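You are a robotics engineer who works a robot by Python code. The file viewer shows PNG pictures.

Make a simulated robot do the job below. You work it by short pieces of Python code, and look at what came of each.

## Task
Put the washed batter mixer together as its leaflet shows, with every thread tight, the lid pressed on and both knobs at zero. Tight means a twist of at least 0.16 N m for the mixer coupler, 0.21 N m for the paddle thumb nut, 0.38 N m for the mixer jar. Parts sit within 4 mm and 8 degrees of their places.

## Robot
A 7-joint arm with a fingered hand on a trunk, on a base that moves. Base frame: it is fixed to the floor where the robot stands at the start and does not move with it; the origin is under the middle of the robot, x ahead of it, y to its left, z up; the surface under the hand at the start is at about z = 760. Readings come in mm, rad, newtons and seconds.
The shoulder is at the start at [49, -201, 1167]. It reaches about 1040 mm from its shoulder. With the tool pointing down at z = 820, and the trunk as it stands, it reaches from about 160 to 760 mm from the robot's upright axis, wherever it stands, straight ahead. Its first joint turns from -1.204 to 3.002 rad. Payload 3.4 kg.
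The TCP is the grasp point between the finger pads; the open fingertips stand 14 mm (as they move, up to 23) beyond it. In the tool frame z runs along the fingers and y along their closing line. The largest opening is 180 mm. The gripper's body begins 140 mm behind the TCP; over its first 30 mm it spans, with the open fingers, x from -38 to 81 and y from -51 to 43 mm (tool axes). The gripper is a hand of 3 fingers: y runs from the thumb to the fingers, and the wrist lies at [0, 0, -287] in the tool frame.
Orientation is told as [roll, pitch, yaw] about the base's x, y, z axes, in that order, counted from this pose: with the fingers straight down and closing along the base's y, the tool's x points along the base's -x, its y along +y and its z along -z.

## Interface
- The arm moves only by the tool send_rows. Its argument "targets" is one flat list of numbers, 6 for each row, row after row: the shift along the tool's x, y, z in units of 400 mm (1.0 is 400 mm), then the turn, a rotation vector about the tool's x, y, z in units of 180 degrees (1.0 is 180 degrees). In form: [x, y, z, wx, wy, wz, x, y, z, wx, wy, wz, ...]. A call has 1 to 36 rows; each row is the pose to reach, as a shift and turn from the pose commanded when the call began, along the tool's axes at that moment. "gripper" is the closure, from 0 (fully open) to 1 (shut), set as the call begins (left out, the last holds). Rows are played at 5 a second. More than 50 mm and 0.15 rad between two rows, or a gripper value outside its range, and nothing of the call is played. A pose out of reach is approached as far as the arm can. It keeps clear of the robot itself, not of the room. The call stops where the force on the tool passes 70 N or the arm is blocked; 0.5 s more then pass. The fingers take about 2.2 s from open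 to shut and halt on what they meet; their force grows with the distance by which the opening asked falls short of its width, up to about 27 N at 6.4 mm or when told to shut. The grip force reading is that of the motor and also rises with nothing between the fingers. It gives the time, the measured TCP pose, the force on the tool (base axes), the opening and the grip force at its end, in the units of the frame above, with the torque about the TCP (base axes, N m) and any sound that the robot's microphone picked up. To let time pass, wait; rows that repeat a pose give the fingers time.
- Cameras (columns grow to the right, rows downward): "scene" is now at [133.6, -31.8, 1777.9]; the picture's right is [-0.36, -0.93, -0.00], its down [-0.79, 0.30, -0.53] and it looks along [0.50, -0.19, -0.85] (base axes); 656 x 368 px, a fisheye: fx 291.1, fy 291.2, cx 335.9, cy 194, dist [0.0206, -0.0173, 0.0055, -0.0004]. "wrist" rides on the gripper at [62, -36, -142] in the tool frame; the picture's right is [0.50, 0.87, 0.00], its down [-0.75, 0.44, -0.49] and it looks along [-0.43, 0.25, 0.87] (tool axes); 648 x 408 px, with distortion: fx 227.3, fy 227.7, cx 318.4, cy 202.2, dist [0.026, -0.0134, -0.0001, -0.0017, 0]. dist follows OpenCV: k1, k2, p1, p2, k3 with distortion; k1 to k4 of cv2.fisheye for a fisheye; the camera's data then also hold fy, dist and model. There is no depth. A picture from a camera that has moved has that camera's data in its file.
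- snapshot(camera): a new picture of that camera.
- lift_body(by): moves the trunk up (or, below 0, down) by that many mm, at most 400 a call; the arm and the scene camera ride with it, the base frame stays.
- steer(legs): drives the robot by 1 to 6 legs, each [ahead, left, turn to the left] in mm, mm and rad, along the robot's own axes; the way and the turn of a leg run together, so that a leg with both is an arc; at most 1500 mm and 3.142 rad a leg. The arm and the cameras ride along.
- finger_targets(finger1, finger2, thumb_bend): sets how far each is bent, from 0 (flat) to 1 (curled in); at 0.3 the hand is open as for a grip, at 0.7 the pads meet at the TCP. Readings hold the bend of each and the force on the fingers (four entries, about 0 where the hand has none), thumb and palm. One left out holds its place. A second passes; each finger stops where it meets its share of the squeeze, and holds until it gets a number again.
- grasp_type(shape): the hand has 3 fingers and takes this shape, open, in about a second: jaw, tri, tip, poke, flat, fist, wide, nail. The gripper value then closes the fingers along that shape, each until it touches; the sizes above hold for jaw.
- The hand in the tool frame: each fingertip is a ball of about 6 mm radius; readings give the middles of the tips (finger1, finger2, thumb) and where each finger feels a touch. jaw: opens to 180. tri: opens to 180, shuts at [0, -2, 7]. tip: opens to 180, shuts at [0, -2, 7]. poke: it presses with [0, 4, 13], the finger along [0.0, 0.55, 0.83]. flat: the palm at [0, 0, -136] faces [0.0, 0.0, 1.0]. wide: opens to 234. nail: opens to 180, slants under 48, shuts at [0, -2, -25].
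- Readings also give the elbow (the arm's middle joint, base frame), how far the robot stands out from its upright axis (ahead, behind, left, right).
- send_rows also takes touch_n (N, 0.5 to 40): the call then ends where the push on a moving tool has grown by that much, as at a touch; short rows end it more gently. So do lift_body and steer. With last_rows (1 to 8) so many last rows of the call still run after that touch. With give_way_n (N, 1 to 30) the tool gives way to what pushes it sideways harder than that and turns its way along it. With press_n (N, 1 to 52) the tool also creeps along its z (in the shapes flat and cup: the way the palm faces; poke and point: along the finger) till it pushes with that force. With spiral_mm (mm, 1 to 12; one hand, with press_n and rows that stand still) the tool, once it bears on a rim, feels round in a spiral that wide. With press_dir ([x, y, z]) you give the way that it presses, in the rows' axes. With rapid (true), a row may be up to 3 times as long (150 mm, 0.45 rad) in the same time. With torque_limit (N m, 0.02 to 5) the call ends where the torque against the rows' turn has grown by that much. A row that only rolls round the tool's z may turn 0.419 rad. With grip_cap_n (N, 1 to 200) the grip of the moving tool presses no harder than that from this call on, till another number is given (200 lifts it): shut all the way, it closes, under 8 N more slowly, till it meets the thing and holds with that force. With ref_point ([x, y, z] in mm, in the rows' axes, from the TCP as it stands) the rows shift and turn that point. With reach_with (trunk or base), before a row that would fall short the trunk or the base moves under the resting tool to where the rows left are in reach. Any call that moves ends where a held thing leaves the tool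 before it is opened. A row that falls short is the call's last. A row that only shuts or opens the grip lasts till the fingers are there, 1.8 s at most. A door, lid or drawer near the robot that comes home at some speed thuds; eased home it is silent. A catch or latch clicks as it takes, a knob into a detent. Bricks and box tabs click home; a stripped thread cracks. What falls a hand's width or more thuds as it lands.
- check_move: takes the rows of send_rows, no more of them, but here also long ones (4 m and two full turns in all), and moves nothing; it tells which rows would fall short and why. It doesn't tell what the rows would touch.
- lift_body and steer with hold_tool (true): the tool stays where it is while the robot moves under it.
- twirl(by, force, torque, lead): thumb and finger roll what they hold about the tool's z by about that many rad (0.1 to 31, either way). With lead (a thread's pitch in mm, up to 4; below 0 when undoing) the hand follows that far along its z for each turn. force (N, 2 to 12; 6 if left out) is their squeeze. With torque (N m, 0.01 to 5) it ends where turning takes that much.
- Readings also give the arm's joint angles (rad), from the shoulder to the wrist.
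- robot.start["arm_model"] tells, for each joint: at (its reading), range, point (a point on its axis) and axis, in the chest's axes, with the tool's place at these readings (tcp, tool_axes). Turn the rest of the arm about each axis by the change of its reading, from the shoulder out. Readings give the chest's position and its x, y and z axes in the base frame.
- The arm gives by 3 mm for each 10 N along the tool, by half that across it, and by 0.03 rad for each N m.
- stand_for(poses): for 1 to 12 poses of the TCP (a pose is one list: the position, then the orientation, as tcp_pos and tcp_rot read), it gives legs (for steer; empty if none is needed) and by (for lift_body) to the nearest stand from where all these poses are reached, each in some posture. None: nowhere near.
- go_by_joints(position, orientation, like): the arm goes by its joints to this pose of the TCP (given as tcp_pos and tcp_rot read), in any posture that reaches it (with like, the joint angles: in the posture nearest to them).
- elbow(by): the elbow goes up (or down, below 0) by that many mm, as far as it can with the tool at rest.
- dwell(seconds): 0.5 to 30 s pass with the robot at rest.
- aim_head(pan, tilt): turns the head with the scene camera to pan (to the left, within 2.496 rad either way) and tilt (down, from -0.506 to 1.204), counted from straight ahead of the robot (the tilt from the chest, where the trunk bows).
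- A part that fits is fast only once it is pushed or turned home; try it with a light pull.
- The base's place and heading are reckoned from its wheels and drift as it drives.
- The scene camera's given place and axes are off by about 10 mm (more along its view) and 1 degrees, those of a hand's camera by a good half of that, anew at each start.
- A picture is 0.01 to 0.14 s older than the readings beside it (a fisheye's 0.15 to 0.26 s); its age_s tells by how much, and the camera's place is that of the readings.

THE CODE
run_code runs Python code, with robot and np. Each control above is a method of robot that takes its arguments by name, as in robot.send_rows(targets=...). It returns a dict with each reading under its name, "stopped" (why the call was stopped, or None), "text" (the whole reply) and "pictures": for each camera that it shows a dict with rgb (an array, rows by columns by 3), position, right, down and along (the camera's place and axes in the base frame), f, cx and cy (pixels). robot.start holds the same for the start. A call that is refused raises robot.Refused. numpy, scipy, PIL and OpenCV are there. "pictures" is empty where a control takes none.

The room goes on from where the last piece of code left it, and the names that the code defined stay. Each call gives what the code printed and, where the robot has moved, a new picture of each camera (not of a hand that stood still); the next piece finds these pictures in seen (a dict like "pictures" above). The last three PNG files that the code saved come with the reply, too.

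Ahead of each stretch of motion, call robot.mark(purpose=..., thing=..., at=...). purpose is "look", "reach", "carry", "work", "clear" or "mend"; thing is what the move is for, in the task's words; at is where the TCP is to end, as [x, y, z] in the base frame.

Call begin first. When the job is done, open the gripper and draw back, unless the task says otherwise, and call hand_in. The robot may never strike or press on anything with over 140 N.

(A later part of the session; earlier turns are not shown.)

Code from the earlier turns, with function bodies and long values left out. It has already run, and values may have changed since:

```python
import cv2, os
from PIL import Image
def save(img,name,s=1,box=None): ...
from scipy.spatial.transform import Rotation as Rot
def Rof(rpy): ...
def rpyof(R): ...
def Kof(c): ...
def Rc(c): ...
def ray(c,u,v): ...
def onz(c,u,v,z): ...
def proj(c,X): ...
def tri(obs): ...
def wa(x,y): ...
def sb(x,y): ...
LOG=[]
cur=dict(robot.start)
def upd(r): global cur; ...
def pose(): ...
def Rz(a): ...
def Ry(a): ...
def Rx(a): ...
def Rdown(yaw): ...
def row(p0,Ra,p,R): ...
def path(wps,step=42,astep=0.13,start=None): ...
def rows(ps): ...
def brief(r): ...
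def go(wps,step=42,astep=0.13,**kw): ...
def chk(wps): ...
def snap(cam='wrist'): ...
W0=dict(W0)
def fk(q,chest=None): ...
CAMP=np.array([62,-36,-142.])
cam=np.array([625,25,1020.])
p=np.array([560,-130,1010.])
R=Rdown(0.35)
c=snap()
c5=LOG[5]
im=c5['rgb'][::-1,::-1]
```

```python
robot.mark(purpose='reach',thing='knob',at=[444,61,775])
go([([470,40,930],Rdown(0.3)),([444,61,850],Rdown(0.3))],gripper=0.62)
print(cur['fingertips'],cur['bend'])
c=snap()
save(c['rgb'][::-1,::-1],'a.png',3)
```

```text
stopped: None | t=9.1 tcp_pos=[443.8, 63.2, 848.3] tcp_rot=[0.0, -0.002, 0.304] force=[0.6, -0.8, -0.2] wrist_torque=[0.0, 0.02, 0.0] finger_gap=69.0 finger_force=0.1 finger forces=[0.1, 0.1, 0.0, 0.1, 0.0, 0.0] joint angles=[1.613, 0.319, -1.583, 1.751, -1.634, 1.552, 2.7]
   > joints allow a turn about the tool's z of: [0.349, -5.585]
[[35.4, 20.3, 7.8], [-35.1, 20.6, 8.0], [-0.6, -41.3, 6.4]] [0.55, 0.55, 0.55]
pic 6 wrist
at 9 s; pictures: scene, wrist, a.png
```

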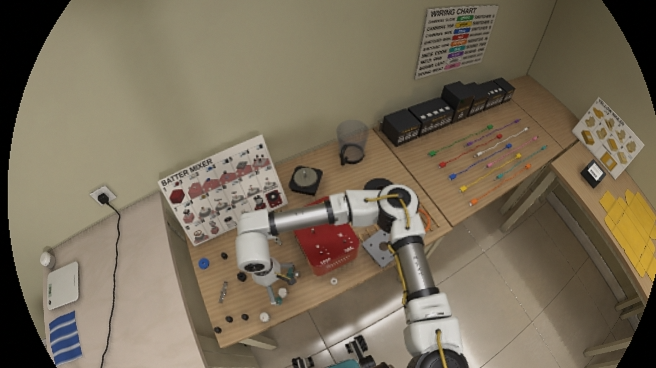

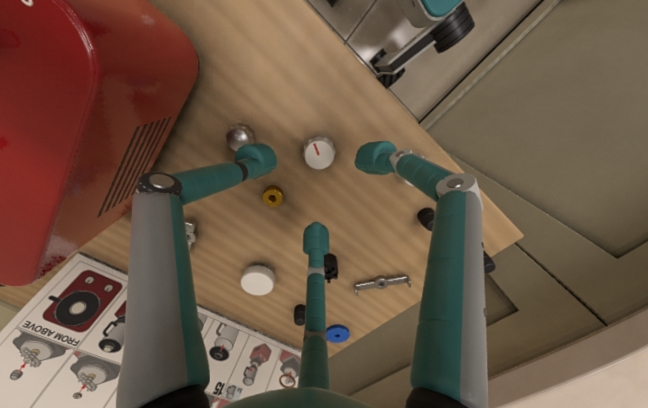

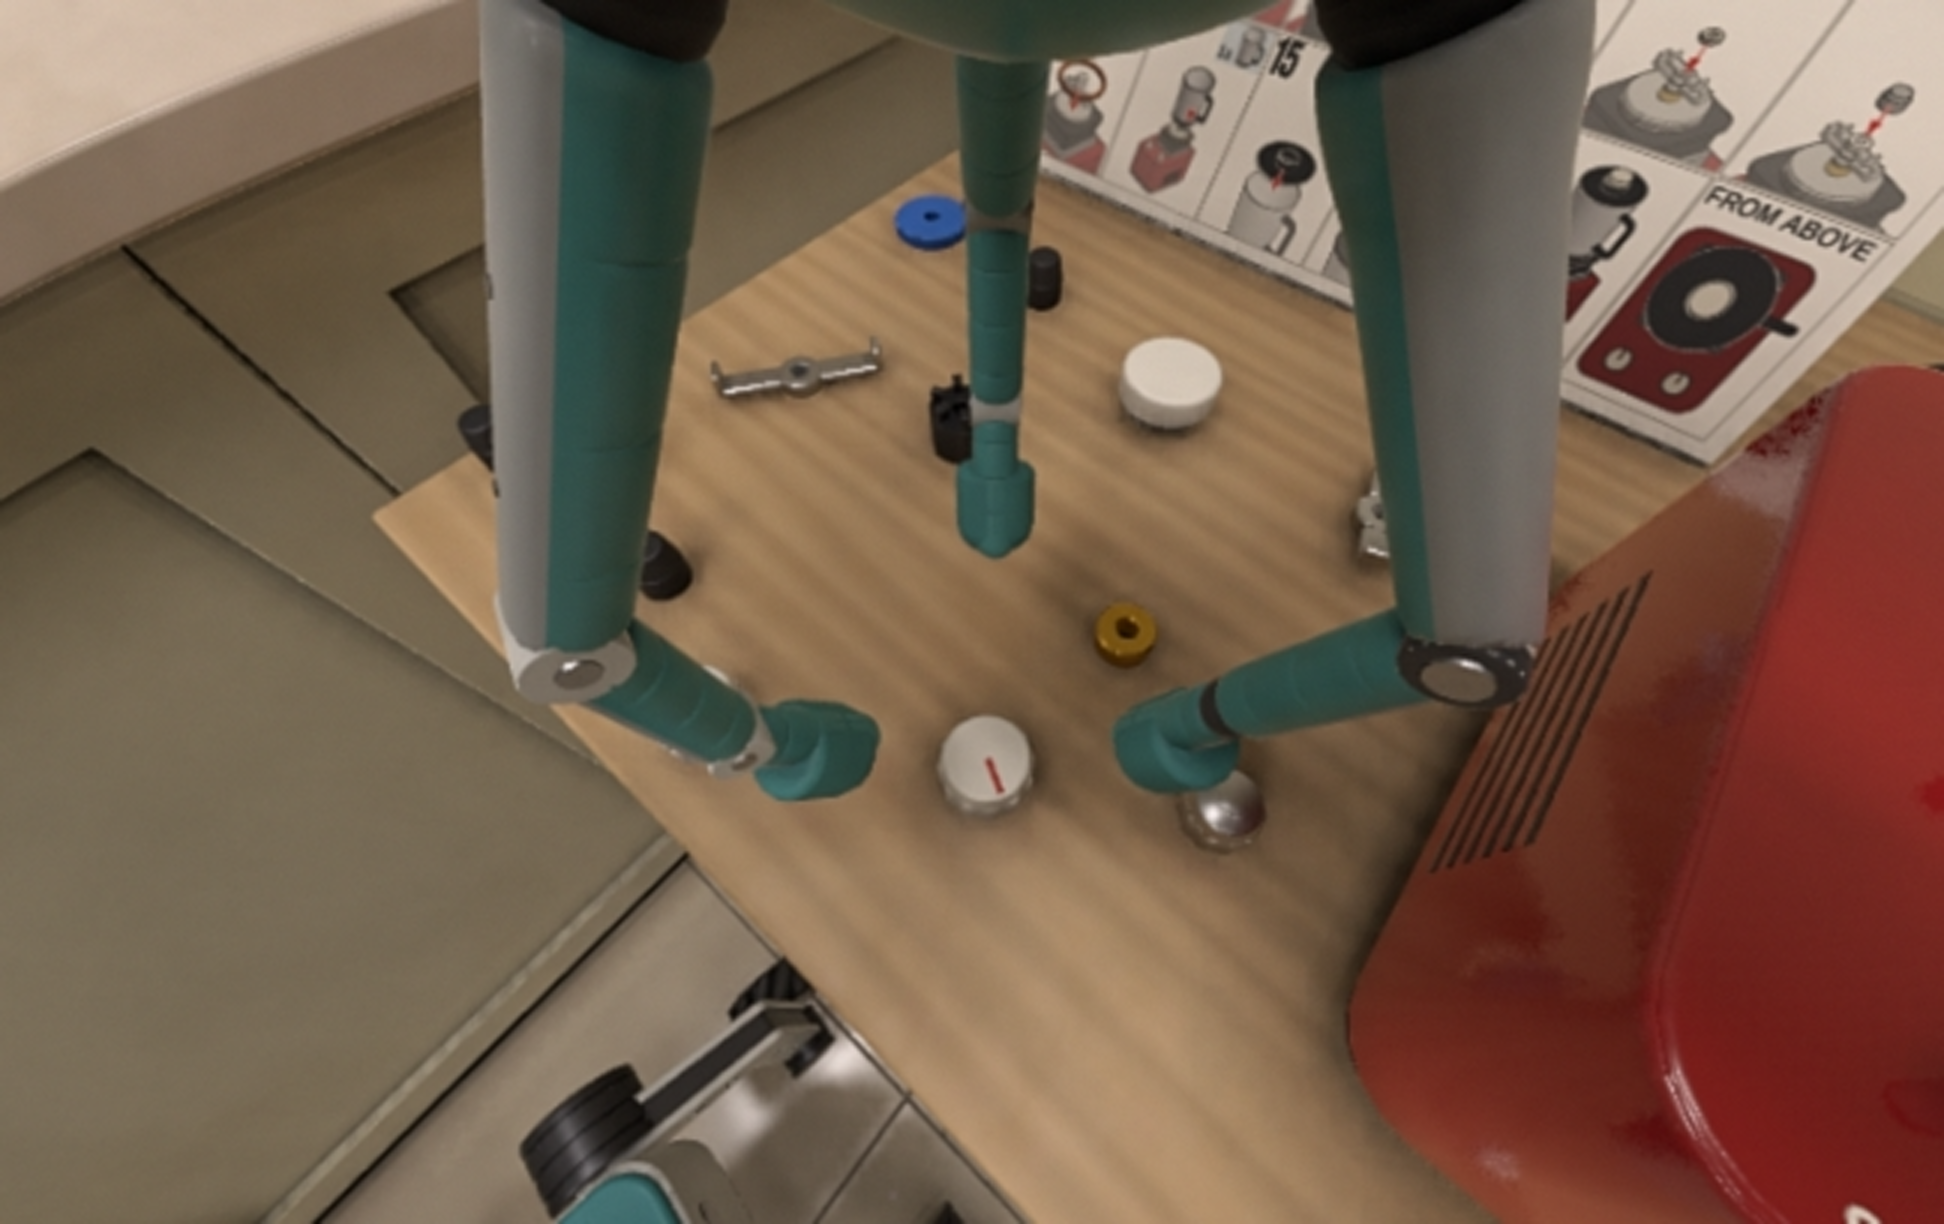

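```python
from scipy.optimize import least_squares
np.set_printoptions(precision=2,suppress=True,linewidth=150)
for i,c in enumerate(LOG):
    if c['cam']=='wrist':
        p,R=c['tcp']; print(i,R.T@(c['position']-p),np.round(Rot.from_matrix(R.T@Rc(c)).as_rotvec(),4).tolist())
W=[c for c in LOG if c['cam']=='wrist']
MP=np.mean([c['tcp'][1].T@(c['position']-c['tcp'][0]) for c in W],0)
MR=Rot.from_matrix([c['tcp'][1].T@Rc(c) for c in W]).mean().as_matrix()
CAL=np.zeros(6)   # camera-frame rotvec, shift
def cc(c,cal=None,dp=None):
    if c['cam']!='wrist': return c
    cal=CAL if cal is None else cal
    U,_,Vt=np.linalg.svd(Rc(c));R=U@Vt;p=np.array(c['position'],float)
    if dp is None: dp=c.get('dp')
    if dp is not None:
        t=c['tcp'][0];D=Rot.from_rotvec(dp[:3]).as_matrix();p=t+D@(p-t)+dp[3:];R=D@R
    p=p+R@cal[3:6];R=R@Rot.from_rotvec(cal[:3]).as_matrix()
    d=dict(c);d.update(position=p,right=R[:,0],down=R[:,1],along=R[:,2]);return d
def gray(c): return cv2.cvtColor(c['rgb'],cv2.COLOR_RGB2GRAY).astype(np.float32)
def warp(c,X,e1,e2,n,res,img=None):
    g=(np.arange(n)-(n-1)/2)*res;A,B=np.meshgrid(g,g)
    Pp=X+A[...,None]*e1+B[...,None]*e2
    uv=proj(c,Pp.reshape(-1,3)).reshape(n,n,2).astype(np.float32)
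    im=gray(c) if img is None else img
    ok=(uv[...,0].min()>1)&(uv[...,0].max()<im.shape[1]-2)&(uv[...,1].min()>1)&(uv[...,1].max()<im.shape[0]-2)&((X-c['position'])@c['along']>30)
    return cv2.remap(im,uv[...,0],uv[...,1],cv2.INTER_CUBIC),ok
def track(X,e1,e2,ref,ids,n=41,res=0.7,s=10,thr=0.88):
    T,ok=warp(cc(LOG[ref]),X,e1,e2,n,res)
    if not ok: return {}
    T=cv2.GaussianBlur(T,(0,0),1.2)
    o={ref:proj(cc(LOG[ref]),X)[0]}
    for i in ids:
        if i==ref: continue
        c=cc(LOG[i]);I,ok=warp(c,X,e1,e2,n+2*s,res)
        if not ok: continue
        I=cv2.GaussianBlur(I,(0,0),1.0)
        M=cv2.matchTemplate(I,T,cv2.TM_CCOEFF_NORMED);y,x=np.unravel_index(M.argmax(),M.shape)
        if M.max()<thr or min(x,y)==0 or max(x,y)==2*s: continue
        dx=.5*(M[y,x-1]-M[y,x+1])/(M[y,x-1]-2*M[y,x]+M[y,x+1]);dy=.5*(M[y-1,x]-M[y+1,x])/(M[y-1,x]-2*M[y,x]+M[y+1,x])
        o[i]=proj(c,X+(x+dx-s)*res*e1+(y+dy-s)*res*e2)[0]
    return o
BL=np.array([724,350,760.]);BR=np.array([783,-55,758.]);TL=np.array([864,364,1019.])
le1=(BR-BL)/np.linalg.norm(BR-BL);le2=TL-BL;le2-=le1*(le2@le1);le2/=np.linalg.norm(le2)
LP=[BL+le1*a+le2*b for a in np.arange(25,400,30) for b in np.arange(25,290,30)]
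def alltracks():
    ids=[i for i,c in enumerate(LOG) if c['cam']=='wrist' and c.get('use',True)]
    TR=[]
    for X in LP:
        best={}
        for ref in (2,4):
            T,ok=warp(cc(LOG[ref]),X,le1,le2,41,0.7)
            rgb,_=warp(cc(LOG[ref]),X,le1,le2,41,0.7,LOG[ref]['rgb'])
            teal=((rgb[...,1].astype(int)-rgb[...,0])>12).mean()
            if not ok or T.std()<14 or teal>0.01: continue
            o=track(X,le1,le2,ref,ids)
            if len(o)>len(best): best=o
        if len(best)>=3: TR.append((X,best))
    return TR
TR=alltracks();print(len(TR),[sum(i in o for X,o in TR) for i in range(len(LOG))])
```

```text
0 [  62.28  -35.26 -141.21] [-0.4685, -0.27, 1.0236]
2 [  61.3   -34.61 -141.9 ] [-0.4657, -0.2669, 1.0228]
4 [  62.45  -34.97 -141.08] [-0.4662, -0.2728, 1.0225]
5 [  62.89  -36.19 -144.16] [-0.4668, -0.2665, 1.0228]
6 [  62.    -37.16 -141.82] [-0.467, -0.271, 1.0236]
4 [4, 0, 0, 0, 4, 4, 0]
at 9 s; pictures: none, as the robot has not moved
```

```python
for k in range(3):
    r=robot.snapshot(camera='wrist');print(r['text'],r.keys(),r['pictures']['wrist']['position'],r['pictures']['wrist']['along'].tolist())
print(LOG[6]['position'],LOG[6]['along'].tolist(),seen['wrist']['position'])
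ims=[warp(cc(LOG[i]),BL+le1*205+le2*145,le1,-le2,620,0.7,LOG[i]['rgb'])[0] for i in (0,2,4,5)]
Image.fromarray(np.vstack([np.hstack(ims[:2]),np.hstack(ims[2:])])).save('a.png')
```

```text
taken dict_keys(['stopped', 'text', 'taken', 'pictures']) [395.5   9.1 990. ] [0.3365, 0.363, -0.869]
taken dict_keys(['stopped', 'text', 'taken', 'pictures']) [395.5   9.1 990. ] [0.3365, 0.363, -0.869]
taken dict_keys(['stopped', 'text', 'taken', 'pictures']) [395.5   9.1 990. ] [0.3365, 0.363, -0.869]
[395.5   9.1 990. ] [0.3365, 0.363, -0.869] [395.5   9.1 990. ]
at 9 s; pictures: a.png
```

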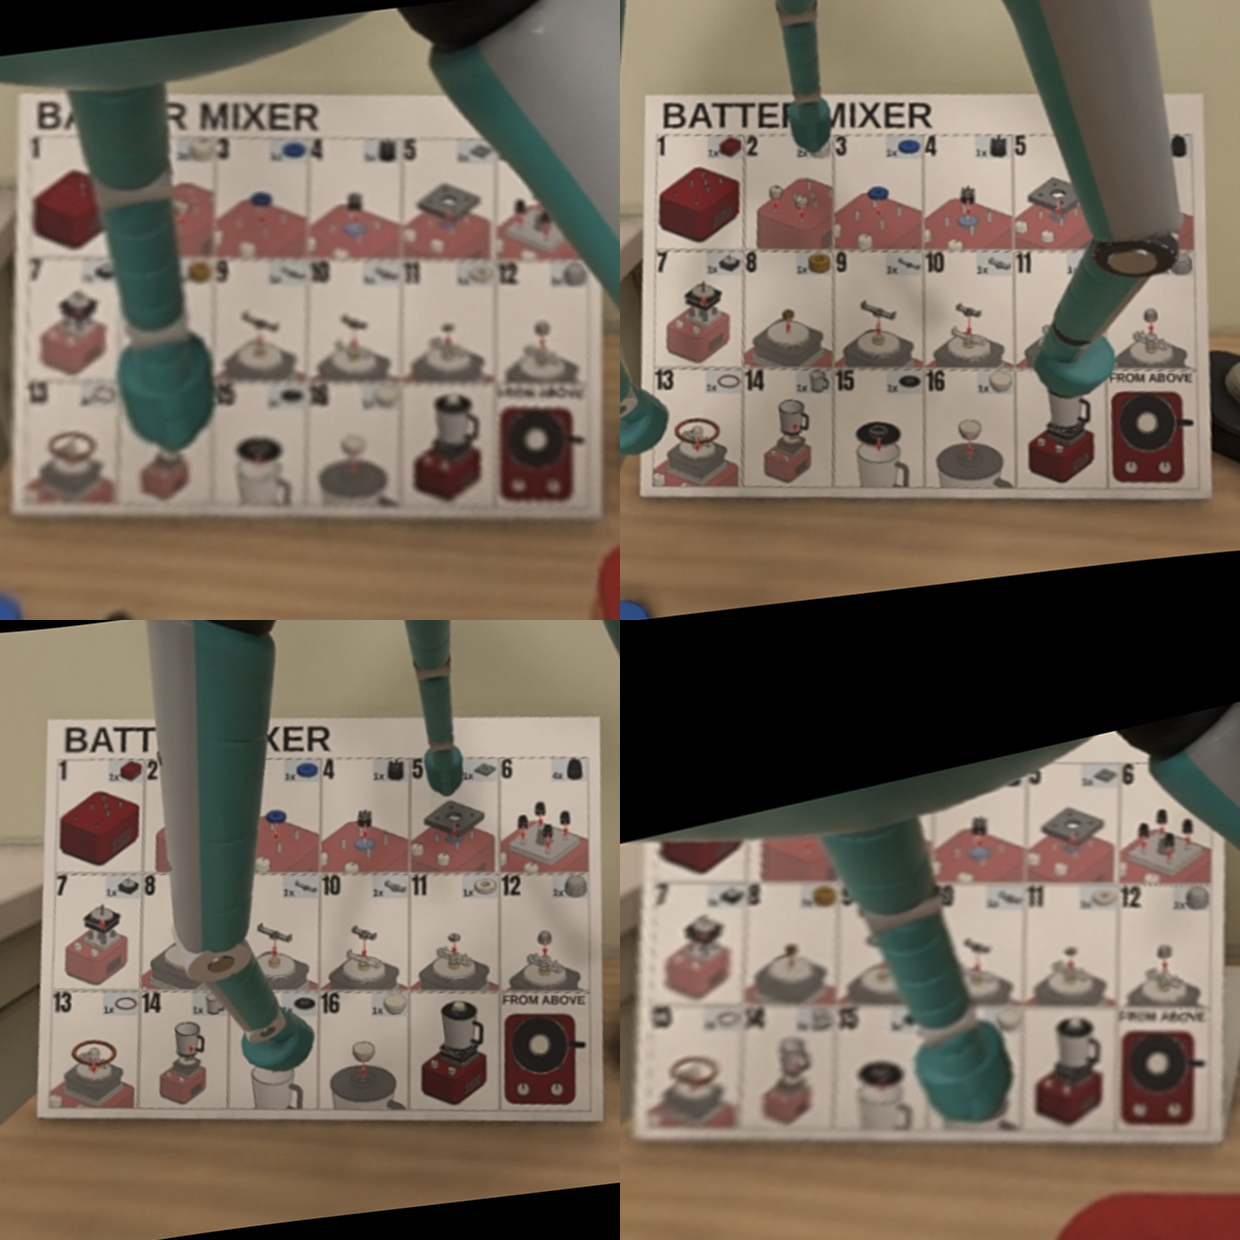

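```python
cs=[LOG[i] for i in (0,2,4,5)]
BL,e=tri([(c,*wa(*a)) for c,a in zip(cs,[(876,436),(594,992),(95,941),(781,299)])]);print(BL,e)
BR,e=tri([(c,*wa(*a)) for c,a in zip(cs,[(1299,566),(1610,1124),(1212,1093),(1162,555)])]);print(BR,e)
TL,e=tri([(c,*wa(*a)) for c,a in zip(cs[:3],[(915,52),(712,279),(245,167)])]);print(TL,e)
TRc,e=tri([(c,*wa(*a)) for c,a in zip(cs[1:3],[(1672,415),(1299,314)])]);print(TRc,e)
r=robot.dwell(seconds=0.5);brief(r)
p,R=np.array(r['tcp_pos']),Rof(r['tcp_rot']);c=LOG[6]
print(R.T@(c['position']-p),np.round(Rot.from_matrix(R.T@Rc(c)).as_rotvec(),4).tolist())
```

```text
[734.8  357.69 754.31] [array([-0.2,  1.5]), array([ 3.2, -5.3]), array([ 5.4, -4. ]), array([-2.6,  1. ])]
[789.62 -55.69 757.55] [array([-1. ,  1.4]), array([-1.7, -6.7]), array([ 2.3, -4.8]), array([-2.7,  2.4])]
[ 880.37  373.29 1015.76] [array([-1.4,  1.8]), array([ 0.4, -1.9]), array([ 3.6, -0.1])]
[ 948.1   -40.34 1016.62] [array([ 0.2, -0.3]), array([-0.2,  0.4])]
stopped: None | t=9.6 tcp_pos=[443.8, 62.8, 848.4] tcp_rot=[0.002, -0.002, 0.304] force=[0.5, 0.4, -1.1] wrist_torque=[0.0, -0.01, -0.02] finger_gap=68.2 finger_force=0.1 finger forces=[0.0, 0.0, 0.0, 0.1, 0.0, 0.0] joint angles=[1.613, 0.321, -1.583, 1.752, -1.634, 1.55, 2.698]
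   > mean force: [0.18, 0.13, -0.02]
[  61.88  -36.5  -141.8 ] [-0.4652, -0.272, 1.0233]
at 10 s; pictures: scene, wrist
```

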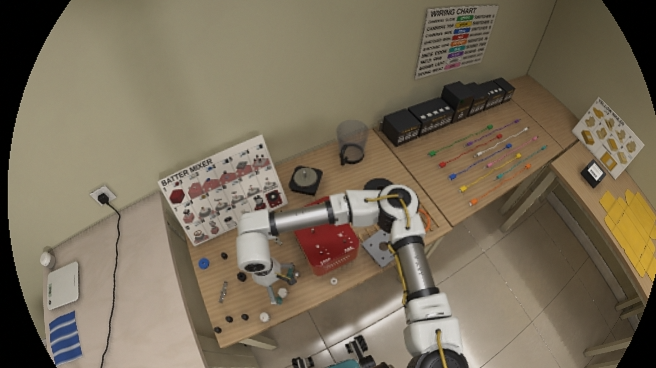

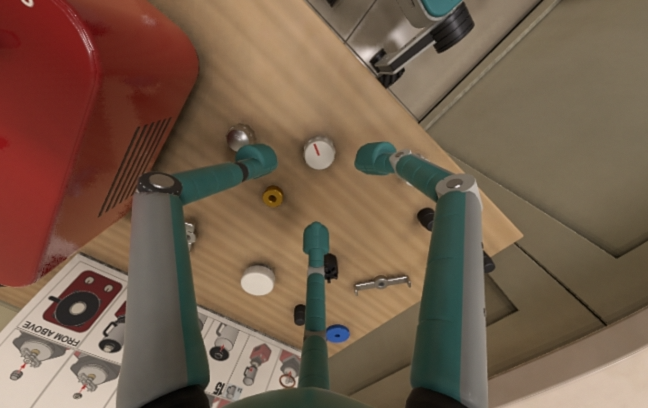

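```python
from scipy.sparse import lil_matrix
MAN={'BL':{0:(876,436),2:(594,992),4:(95,941),5:(781,299)},'BR':{0:(1299,566),2:(1610,1124),4:(1212,1093),5:(1162,555),6:(1706,464)},
'TL':{0:(915,52),2:(712,279),4:(245,167)},'TR':{2:(1672,415),4:(1299,314)},
'studFL':{0:(1377,643),5:(1064,605)},'studNL':{0:(1362,742),5:(961,712)},'studNR':{0:(1494,789),5:(1089,823)},'shaftS':{0:(1310,876),5:(809,849)},'shaftT':{0:(1486,946),5:(967,1020)},
'zeroS':{0:(1312,831),5:(863,803)},'zeroT':{0:(1476,895),5:(1016,956)},'washer':{0:(1219,1017),5:(770,1012)},'brass':{0:(1036,749),5:(747,652),6:(1127,627)},
'knobB':{0:(989,842),5:(632,725),6:(987,757)},'blue':{0:(849,502),5:(716,356),6:(932,217)},'cap':{0:(1021,594),5:(824,485),6:(1172,372)},'corner':{5:(312,566),6:(374,517)},
'padL':{0:(809,639),6:(800,372)},'padS':{0:(1146,643),5:(935,582)},'top':{0:(1271,494),2:(1515,976),4:(1105,926),5:(1145,456),6:(1709,298)}}
MAN={k:{i:wa(*a) for i,a in o.items()} for k,o in MAN.items()}
def BA(tracks,sp=0.5,sr=0.0012,spx=0.35,verbose=True):
    global CAL
    ids=sorted({i for o in tracks for i in o});ix={i:k for k,i in enumerate(ids)}
    X0=np.array([tri([(cc(LOG[i]),*uv) for i,uv in o.items()])[0] for o in tracks])
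    per={i:([j for j,o in enumerate(tracks) if i in o],np.array([o[i] for o in tracks if i in o])) for i in ids}
    n=len(ids)
    def f(x):
        cal=x[:6];dp=x[6:6+6*n].reshape(n,6);X=x[6+6*n:].reshape(-1,3);r=[]
        for i in ids:
            j,uv=per[i];r.append(((proj(cc(LOG[i],cal,dp[ix[i]]),X[j])-uv)/spx).ravel())
        r.append((dp/np.array([sr]*3+[sp]*3)).ravel());r.append(cal/np.array([.01]*3+[5]*3))
        return np.concatenate(r)
    x0=np.r_[CAL,np.zeros(6*n),X0.ravel()];m=len(f(x0));S=lil_matrix((m,len(x0)),dtype=int);k=0
    for i in ids:
        for j in per[i][0]:
            S[k:k+2,:6]=1;S[k:k+2,6+6*ix[i]:12+6*ix[i]]=1;S[k:k+2,6+6*n+3*j:9+6*n+3*j]=1;k+=2
    for q in range(6*n): S[k+q,6+q]=1
    for q in range(6): S[k+6*n+q,q]=1
    from scipy.optimize._numdiff import approx_derivative,group_columns
    S=S.tocsr();g=group_columns(S);x=x0.copy()
    for it in range(8):
        r=f(x);J=approx_derivative(f,x,method='2-point',abs_step=1e-5,sparsity=(S,g)).toarray()
        w=np.ones(m);w[:k]=1/np.sqrt(1+(r[:k]/2)**2)
        H=(J*w[:,None]).T@(J*w[:,None]);x=x-np.linalg.solve(H,(J*w[:,None]).T@(r*w))
    r=f(x);CAL=x[:6].copy();dp=x[6:6+6*n].reshape(n,6);sd=np.sqrt(np.diag(np.linalg.inv(H))[:6])
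    for i in ids: LOG[i]['dp']=dp[ix[i]].copy()
    print('CAL deg',np.degrees(CAL[:3]),'mm',CAL[3:],'sd',np.degrees(sd[:3]),sd[3:],'median px',np.median(np.abs(r[:k]))*spx)
    if verbose:
        for i in ids: print(i,len(per[i][0]),np.degrees(dp[ix[i]][:3]),dp[ix[i]][3:])
    return x[6+6*n:].reshape(-1,3)
X=BA(list(MAN.values()));PT=dict(zip(MAN,X))
for k in PT: print(k,PT[k])
```

```text
CAL deg [-0.02 -0.41  0.09] mm [ -1.87  -1.48 -12.15] sd [0.13 0.11 0.11] [1.89 2.3  1.67] median px 0.057584697770181485
0 18 [ 0.04 -0.    0.07] [0.09 0.34 0.17]
2 5 [ 0.03  0.03 -0.05] [-0.05 -0.13 -0.7 ]
4 5 [ 0.02 -0.    0.03] [-0.05 -0.14  0.46]
5 17 [-0.02 -0.02 -0.05] [ 0.11 -0.15 -0.11]
6 8 [-0.03 -0.04  0.03] [-0.09  0.08  0.17]
BL [731.28 352.67 759.55]
BR [785.51 -64.4  760.58]
TL [ 877.73  370.79 1021.31]
TR [ 932.95  -45.28 1021.55]
studFL [633.4  -99.65 905.61]
studNL [ 567.77 -108.3   904.82]
studNR [ 575.14 -173.21  907.69]
shaftS [ 490.87 -108.56  889.7 ]
shaftT [ 501.14 -191.42  892.18]
zeroS [ 517.13 -105.3   881.67]
zeroT [ 527.43 -187.76  882.48]
washer [ 424.22 -123.29  761.22]
brass [520.39  57.98 766.67]
knobB [442.85  54.92 774.73]
blue [647.01 322.73 761.86]
cap [631.7  131.22 778.44]
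corner [322.93 322.9  755.69]
padL [512.43 267.75 760.95]
padS [646.77  21.85 764.55]
top [805.09 -14.78 809.53]
at 10 s; pictures: none, as the robot has not moved
```

```python
BL,BR,TL=PT['BL'],PT['BR'],PT['TL']
le1=(BR-BL)/np.linalg.norm(BR-BL);le2=TL-BL;le2-=le1*(le2@le1);le2/=np.linalg.norm(le2)
LP=[BL+le1*a+le2*b for a in np.arange(25,400,35) for b in np.arange(25,290,35)]
TR=alltracks();print(len(TR),[sum(i in o for X,o in TR) for i in range(len(LOG))])
X=BA(list(MAN.values())+[o for _,o in TR]);PT=dict(zip(MAN,X))
for k in PT: print(k,PT[k])
def view(c,ctr,half=45,s=10,flip=True):
    "returns enlarged crop and a function mapping picture px to crop px"
    x0=int(round(ctr[0]))-half;y0=int(round(ctr[1]))-half
    big=cv2.copyMakeBorder(c['rgb'],200,200,200,200,cv2.BORDER_CONSTANT)
    im=cv2.resize(big[y0+200:y0+200+2*half,x0+200:x0+200+2*half],None,fx=s,fy=s,interpolation=cv2.INTER_CUBIC)
    return im,(lambda uv:(np.array(uv)-[x0,y0]+.5)*s-.5),(lambda xy:(np.array(xy)+.5)/s-.5+[x0,y0])
def circ(C,r,R=np.eye(3),n=72):
    a=np.linspace(0,2*np.pi,n+1);return np.array(C)+r*(np.outer(np.cos(a),R[:,0])+np.outer(np.sin(a),R[:,1]))
def draw(im,m,c,X,col=(0,255,0)):
    cv2.polylines(im,[np.round(m(proj(c,X))*16).astype(np.int32)],False,col,1,cv2.LINE_AA,4)
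def tooltrue(c):
    "tool pose that goes with this picture's camera pose"
    d=cc(c,np.zeros(6));R=Rc(d)@MR.T;return d['position']-R@MP,R
MP=np.array([62,-35.8,-142.])
c=cc(LOG[6]);im,m,_=view(c,(316,190),80,8);p,R=tooltrue(LOG[6])
for t in LOG[6]['tips']:
    C=p+R@np.array(t);draw(im,m,c,circ(C,6,Rc(c)))
draw(im,m,c,circ(PT['knobB'],14),(255,0,0))
Image.fromarray(im).save('a.png')
```

```text
56 [52, 0, 48, 0, 53, 41, 14]
CAL deg [ 0.03 -0.36  0.07] mm [ -1.63  -0.11 -13.7 ] sd [0.11 0.1  0.09] [1.77 2.03 1.51] median px 0.04422297205564973
0 70 [0.02 0.05 0.07] [ 0.16  0.37 -0.19]
2 53 [-0.01  0.03 -0.04] [-0.04 -0.03 -0.65]
4 58 [ 0.05 -0.    0.03] [-0.15 -0.1   0.57]
5 58 [ 0.01 -0.04 -0.09] [ 0.2  -0.41  0.07]
6 22 [-0.02 -0.05  0.04] [-0.18  0.18  0.19]
BL [729.69 352.68 761.86]
BR [784.46 -63.84 762.68]
TL [ 876.01  370.88 1022.92]
TR [ 932.96  -44.91 1023.24]
studFL [633.76 -99.09 906.55]
studNL [ 567.85 -107.8   905.96]
studNR [ 575.38 -172.92  908.56]
shaftS [ 490.72 -108.12  891.1 ]
shaftT [ 501.06 -191.18  893.3 ]
zeroS [ 517.03 -104.85  882.97]
zeroT [ 527.44 -187.52  883.48]
washer [ 423.86 -122.95  762.64]
brass [520.13  58.57 768.41]
knobB [442.59  55.47 776.53]
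blue [646.44 323.28 763.65]
cap [631.86 132.2  779.79]
corner [322.07 324.86 756.61]
padL [511.45 267.42 763.72]
padS [646.73  22.53 765.51]
top [804.05 -14.13 811.46]
at 10 s; pictures: a.png
```

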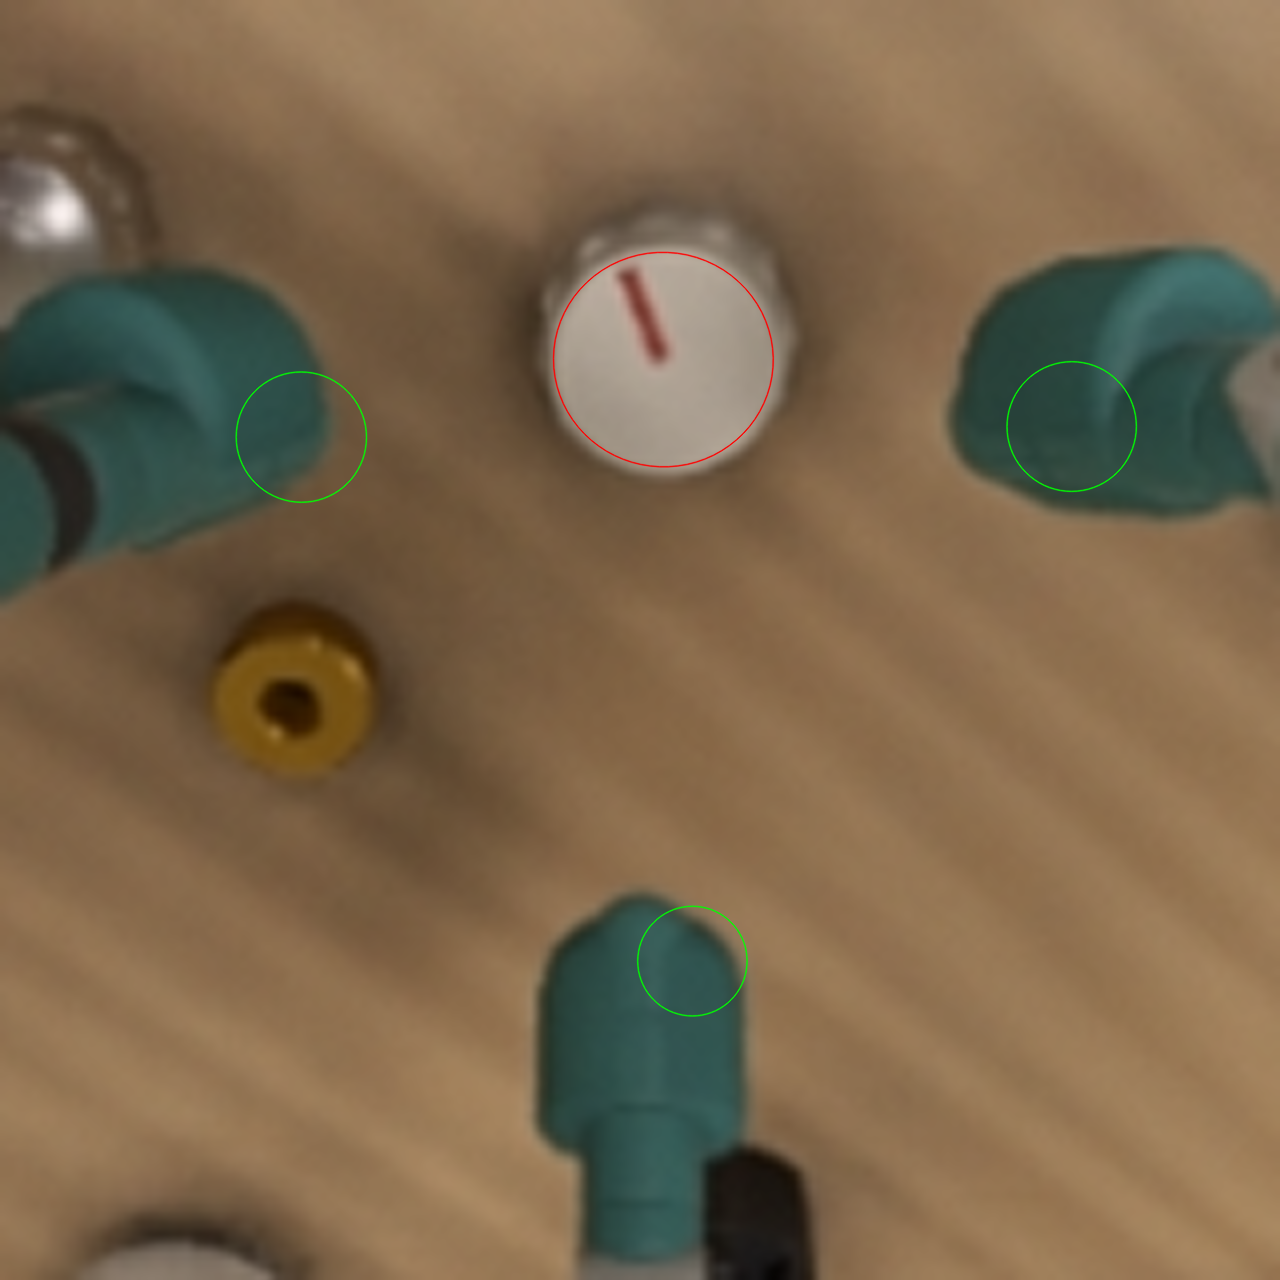

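```python
_,_,inv=view(LOG[6],(316,190),80,8)
TP=[] # tool-frame point, pixel, sigma(u,v)
rr=40.9
TP.append((np.array([-rr*.866,rr*.5,7.4]),inv((641,948)),(0.4,1.2)))
TP.append((np.array([rr*.866,rr*.5,7.4]),inv((1015,418)),(1.2,2)))
TP.append((np.array([0,-rr,7.4]),inv((263,425)),(1.2,2)))
TP.append((np.array([-82.8,47.8,7]),np.array([315.7,267+6.3]),(0.4,1.2)))
def toolcam(cal=None):
    cal=CAL if cal is None else cal
    d=dict(LOG[0]);R=MR@Rot.from_rotvec(cal[:3]).as_matrix();d.update(position=MP+MR@cal[3:],right=R[:,0],down=R[:,1],along=R[:,2]);return d
from scipy.optimize._numdiff import approx_derivative,group_columns
def BA(tracks,sp=0.5,sr=0.0012,spx=0.3,verbose=True):
    global CAL
    ids=sorted({i for o in tracks for i in o});ix={i:k for k,i in enumerate(ids)}
    X0=np.array([tri([(cc(LOG[i]),*uv) for i,uv in o.items()])[0] for o in tracks])
    per={i:([j for j,o in enumerate(tracks) if i in o],np.array([o[i] for o in tracks if i in o])) for i in ids}
    n=len(ids)
    def f(x):
        cal=x[:6];dp=x[6:6+6*n].reshape(n,6);X=x[6+6*n:].reshape(-1,3);r=[]
        for i in ids:
            j,uv=per[i];r.append(((proj(cc(LOG[i],cal,dp[ix[i]]),X[j])-uv)/spx).ravel())
        r.append((dp/np.array([sr]*3+[sp]*3)).ravel());r.append(cal/np.array([.01]*3+[5,5,10]))
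        tc=toolcam(cal)
        for Pt,uv,sg in TP: r.append((proj(tc,Pt)[0]-uv)/np.array(sg))
        return np.concatenate(r)
    x0=np.r_[CAL,np.zeros(6*n),X0.ravel()];m=len(f(x0));S=lil_matrix((m,len(x0)),dtype=int);k=0
    for i in ids:
        for j in per[i][0]:
            S[k:k+2,:6]=1;S[k:k+2,6+6*ix[i]:12+6*ix[i]]=1;S[k:k+2,6+6*n+3*j:9+6*n+3*j]=1;k+=2
    for q in range(6*n): S[k+q,6+q]=1
    S[k+6*n:,:6]=1
    S=S.tocsr();g=group_columns(S);x=x0.copy()
    for it in range(6):
        r=f(x);J=approx_derivative(f,x,method='2-point',abs_step=1e-5,sparsity=(S,g)).toarray()
        w=np.ones(m);w[:k]=1/np.sqrt(1+(r[:k]/2)**2)
        H=(J*w[:,None]).T@(J*w[:,None]);x=x-np.linalg.solve(H,(J*w[:,None]).T@(r*w))
    r=f(x);CAL=x[:6].copy();dp=x[6:6+6*n].reshape(n,6);sd=np.sqrt(np.diag(np.linalg.inv(H))[:6])
    for i in ids: LOG[i]['dp']=dp[ix[i]].copy()
    print('CAL deg',np.degrees(CAL[:3]),'mm',CAL[3:],'sd',np.degrees(sd[:3]),sd[3:],'median px',np.median(np.abs(r[:k]))*spx,'tips',r[k+6*n+6:])
    if verbose:
        for i in ids: print(i,len(per[i][0]),np.degrees(dp[ix[i]][:3]),dp[ix[i]][3:])
    return x[6+6*n:].reshape(-1,3)
X=BA(list(MAN.values())+[o for _,o in TR]);PT=dict(zip(MAN,X))
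for k in PT: print(k,PT[k])
c=cc(LOG[6]);im,m,inv=view(c,(319,153),30,16)
for z,r in [(PT['knobB'][2],15),(760,15)]: draw(im,m,c,circ([*PT['knobB'][:2],z],r),(255,0,0))
Image.fromarray(im).save('a.png')
```

```text
CAL deg [ 0.22 -0.28 -0.03] mm [  3.33   2.27 -17.13] sd [0.1  0.09 0.09] [0.41 0.62 0.91] median px 0.04572862729366989 tips [ 0.12 -0.18 -0.48 -0.1  -0.1  -0.56  1.01 -0.5 ]
0 70 [-0.    0.05  0.06] [-0.36  0.08  0.04]
2 53 [-0.04  0.04 -0.05] [-0.3  -0.09 -0.62]
4 58 [ 0.04 -0.01  0.04] [-0.11 -0.51  0.72]
5 58 [ 0.03 -0.05 -0.12] [ 1.07  0.14 -0.01]
6 22 [-0.   -0.03  0.05] [-0.3   0.38 -0.13]
BL [725.56 357.64 763.52]
BR [781.19 -59.7  764.97]
TL [ 872.92  376.52 1024.62]
TR [ 930.86  -39.99 1025.49]
studFL [630.59 -95.09 909.58]
studNL [ 564.55 -103.95  909.23]
studNR [ 572.21 -169.17  911.9 ]
shaftS [ 487.23 -104.45  894.62]
shaftT [ 497.74 -187.63  896.94]
zeroS [ 513.56 -101.13  886.36]
zeroT [ 524.14 -183.94  886.98]
washer [ 419.93 -119.66  766.04]
brass [516.1   62.36 771.28]
knobB [438.43  59.09 779.64]
blue [642.22 328.09 765.47]
cap [628.05 136.51 782.09]
corner [316.55 330.48 758.16]
padL [507.01 271.84 765.99]
padS [643.04  26.58 767.93]
top [800.84  -9.71 813.72]
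at 10 s; pictures: a.png
```

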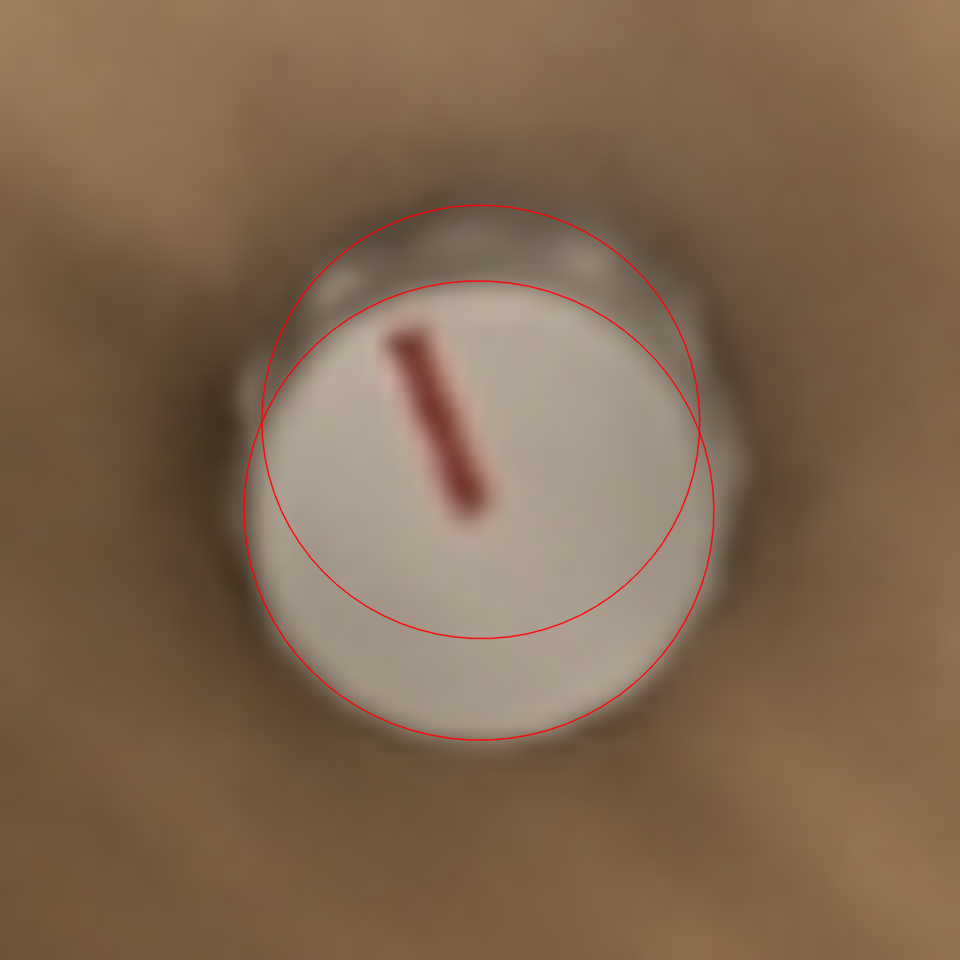

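```python
a=onz(c,*inv((470,505)),779.6);b=onz(c,*inv((405,335)),779.6);print('pointer',np.degrees(np.arctan2(*(b-a)[1::-1])))
upd(r)
robot.mark(purpose='reach',thing='knob',at=[438.5,59,779])
go([([438.5,59,805],Rdown(0.3),25),([438.5,59,779],Rdown(0.3),13)],gripper=0.72)
print(cur['fingertips'])
c=snap()
def zoom(c,ctr=(316,190),half=70,s=9,name='a.png',marks=()):
    k=cc(c);im,m,inv=view(k,ctr,half,s)
    for q in marks: draw(im,m,k,q)
    Image.fromarray(im).save(name);return inv
zoom(c)
```

```text
pointer -112.25331711015762
Traceback (most recent call last):
  File "code16", line 3, in <module>
    upd(r)
    ~~~^^^
  File "code3", line 7, in upd
    if 'tcp_pos' in r: cur=r
       ^^^^^^^^^^^^^^
TypeError: argument of type 'int' is not iterable
at 10 s; pictures: none, as the robot has not moved
```

```python
cur['tcp_pos']=[443.8,62.8,848.4];cur['tcp_rot']=[0.001,-0.002,0.304]
robot.mark(purpose='reach',thing='knob',at=[438.5,59,779])
go([([438.5,59,805],Rdown(0.3),25),([438.5,59,779],Rdown(0.3),13)],gripper=0.72)
print(cur['fingertips'])
c=snap()
def zoom(c,ctr=(316,190),half=70,s=9,name='a.png',marks=()):
    k=cc(c);im,m,inv=view(k,ctr,half,s)
    for q in marks: draw(im,m,k,q)
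    Image.fromarray(im).save(name);return inv
zoom(c)
```

```text
stopped: None | t=10.9 tcp_pos=[439.2, 57.5, 780.6] tcp_rot=[0.002, -0.002, 0.304] force=[-0.2, 0.4, 0.1] wrist_torque=[0.01, -0.02, 0.04] finger_gap=50.9 finger_force=0.1 finger forces=[0.0, 0.0, 0.0, 0.0, 0.0, 0.1] joint angles=[1.518, 0.33, -1.648, 1.744, -1.737, 1.471, 2.697]
   > joints allow a turn about the tool's z of: [0.349, -5.585]
[[27.3, 15.9, 7.7], [-27.7, 16.1, 6.9], [0.6, -32.2, 7.6]]
pic 7 wrist
at 11 s; pictures: scene, wrist, a.png
```

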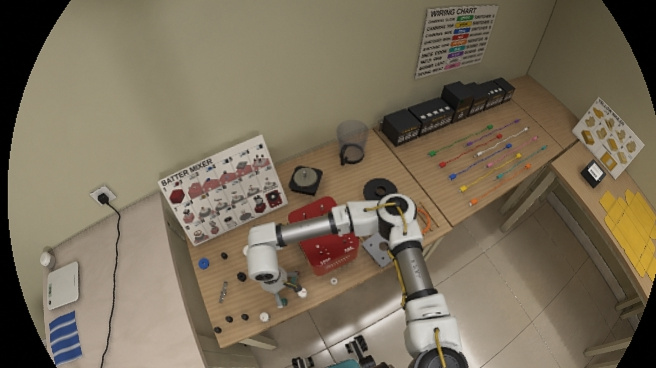

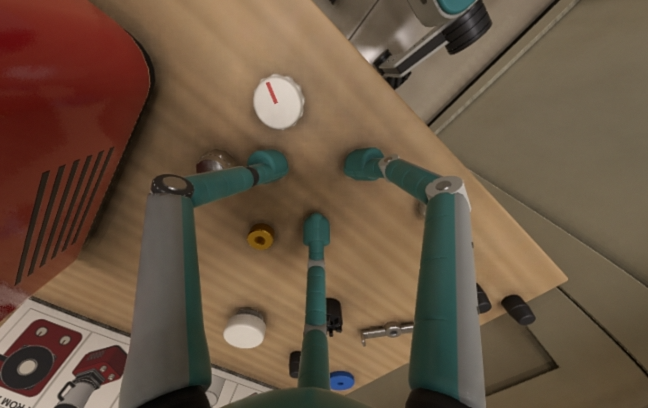

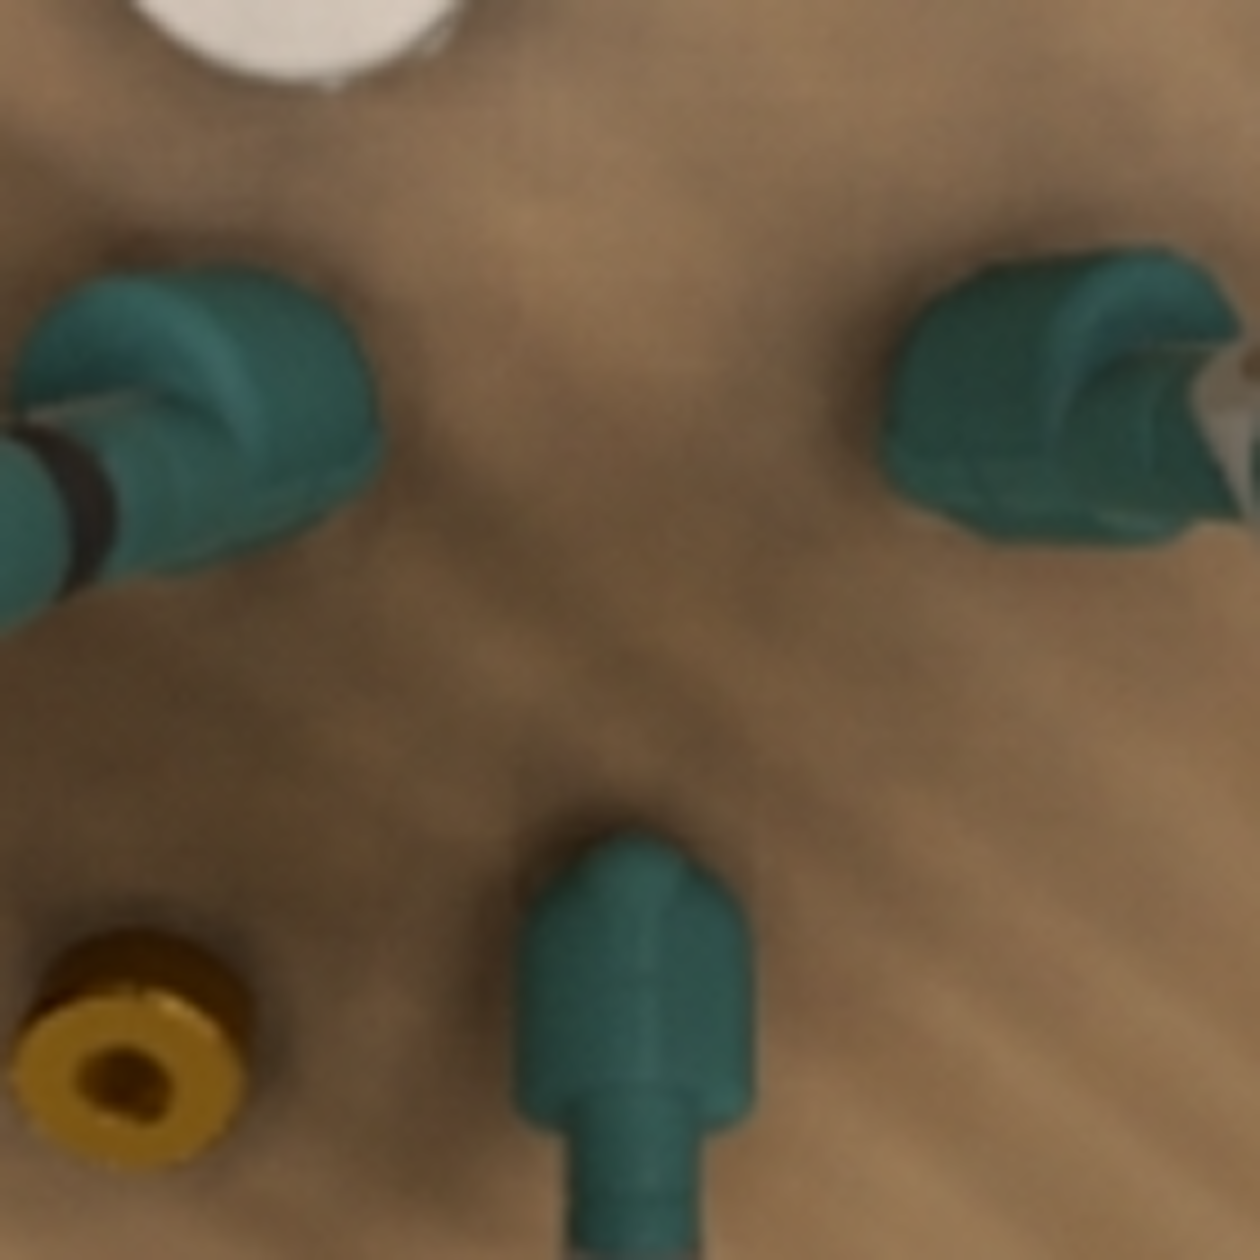

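```python
print(cur['text'])
def fitcirc(c,C,r,z=None,win=2.0,sign=None,arc=None,freer=True,ch=None,it=3,n=72):
    "fit a level circle to image edges; C=(x,y,z)"
    k=cc(c);g=gray(c) if ch is None else ch(c['rgb'].astype(np.float32)).astype(np.float32)
    C=np.array(C,float);a=np.linspace(0,2*np.pi,n,endpoint=False)
    if arc is not None: a=a[arc(a)]
    for _ in range(it):
        t=np.linspace(-win,win,41)
        Pp=np.stack([C[0]+np.outer(np.cos(a),r+t),C[1]+np.outer(np.sin(a),r+t),np.full((len(a),41),C[2])],-1)
        uv=proj(k,Pp.reshape(-1,3)).reshape(len(a),41,2).astype(np.float32)
        from scipy.ndimage import map_coordinates,gaussian_filter1d
        I=map_coordinates(g,[uv[...,1],uv[...,0]],order=3)
        D=gaussian_filter1d(I,2.5,axis=1,order=1,mode='nearest')
        D=np.abs(D) if sign is None else D*sign
        j=D.argmax(1);w=np.clip(D.max(1),0,None);w=np.minimum(w/np.median(w),1.3)*((j>0)&(j<40));e=t[j]
        A=np.c_[np.cos(a),np.sin(a),np.ones(len(a))*(1 if freer else 0)];ww=w.copy()
        for q in range(8):
            s=np.linalg.lstsq(A*ww[:,None],e*ww,rcond=None)[0];res=e-A@s;ww=w/np.sqrt(1+(res/(0.12*win))**2)
        C[:2]+=s[:2];r+=s[2]
    return C,r,np.median(np.abs(res))
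k=cc(LOG[7]);C=onz(k,278,102,779.6);print(C)
C,r_,e=fitcirc(LOG[7],C,15,sign=-1);print(C,r_,e)
print(fitcirc(LOG[6],PT['knobB'],15,sign=-1))
def pointer(c,C):
    k=cc(c);im,_=warp(k,np.array(C,float),np.array([1,0,0.]),np.array([0,1,0.]),141,0.2,c['rgb'])
    im=im.astype(float);w=im[...,0]-im[...,1];g=(np.arange(141)-70)*.2;A,B=np.meshgrid(g,g);M=np.hypot(A,B)<13.5
    w=np.clip(w-np.median(w[M])-8,0,None)*M;m=np.array([(w*A).sum(),(w*B).sum()])/w.sum()
    Cv=np.cov(np.c_[A.ravel(),B.ravel()].T,aweights=w.ravel());v=np.linalg.eigh(Cv)[1][:,1];v*=np.sign(v@m)
    return np.degrees(np.arctan2(v[1],v[0])),np.degrees(np.arctan2(m[1],m[0]))
print(pointer(LOG[7],C),pointer(LOG[6],PT['knobB']))
zoom(LOG[7],(278,102),45,12,marks=[circ(C,r_),circ([*C[:2],762],r_)])
print('base side',onz(k,150,90,763),onz(k,85,240,763),'dome',onz(cc(LOG[6]),240,138,772))
```

```text
t: 10.9
tcp_pos: [439.2, 57.5, 780.6]
tcp_rot: [0.002, -0.002, 0.304]
force: [-0.2, 0.4, 0.1]
wrist_torque: [0.01, -0.02, 0.04]
finger_gap: 50.9
finger_force: 0.1
shape: jaw
bend: [0.59, 0.59, 0.59]
finger forces: [0.0, 0.0, 0.0, 0.0, 0.0, 0.1]
fingertips: [[27.3, 15.9, 7.7], [-27.7, 16.1, 6.9], [0.6, -32.2, 7.6]]
joint angles: [1.518, 0.33, -1.648, 1.744, -1.737, 1.471, 2.697]
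elbow: [418.6, -292.5, 1110.4]
joints allow a turn about the tool's z of: [0.349, -5.585]
trunk travel left (down, up): [-275.0, 267.0]
robot x, y, heading: [-1.8, 1.6, -0.001]
stands out: [547.0, 256.0, 239.0, 360.0]
chest position: [32.8, -3.5, 1168.1]
chest axes: [[0.995, 0.0002, -0.0997], [0.0, 1.0, 0.0024], [0.0997, -0.0024, 0.995]]
head pan, tilt: [-0.365, 1.005]
[414.52  -4.58 779.6 ]
[416.05  -4.28 779.6 ] 14.921620323038916 0.014570053694244224
(array([438.36,  59.43, 779.64]), np.float64(14.89373776536657), np.float64(0.10485371490492415))
(np.float64(-113.110641257648), np.float64(-110.54423015804886)) (np.float64(-112.24543091376334), np.float64(-111.03251314914718))
base side [476.85 -69.37 763.  ] [645.84 -47.93 763.  ] dome [487.02  -5.82 772.  ]
at 11 s; pictures: a.png
```

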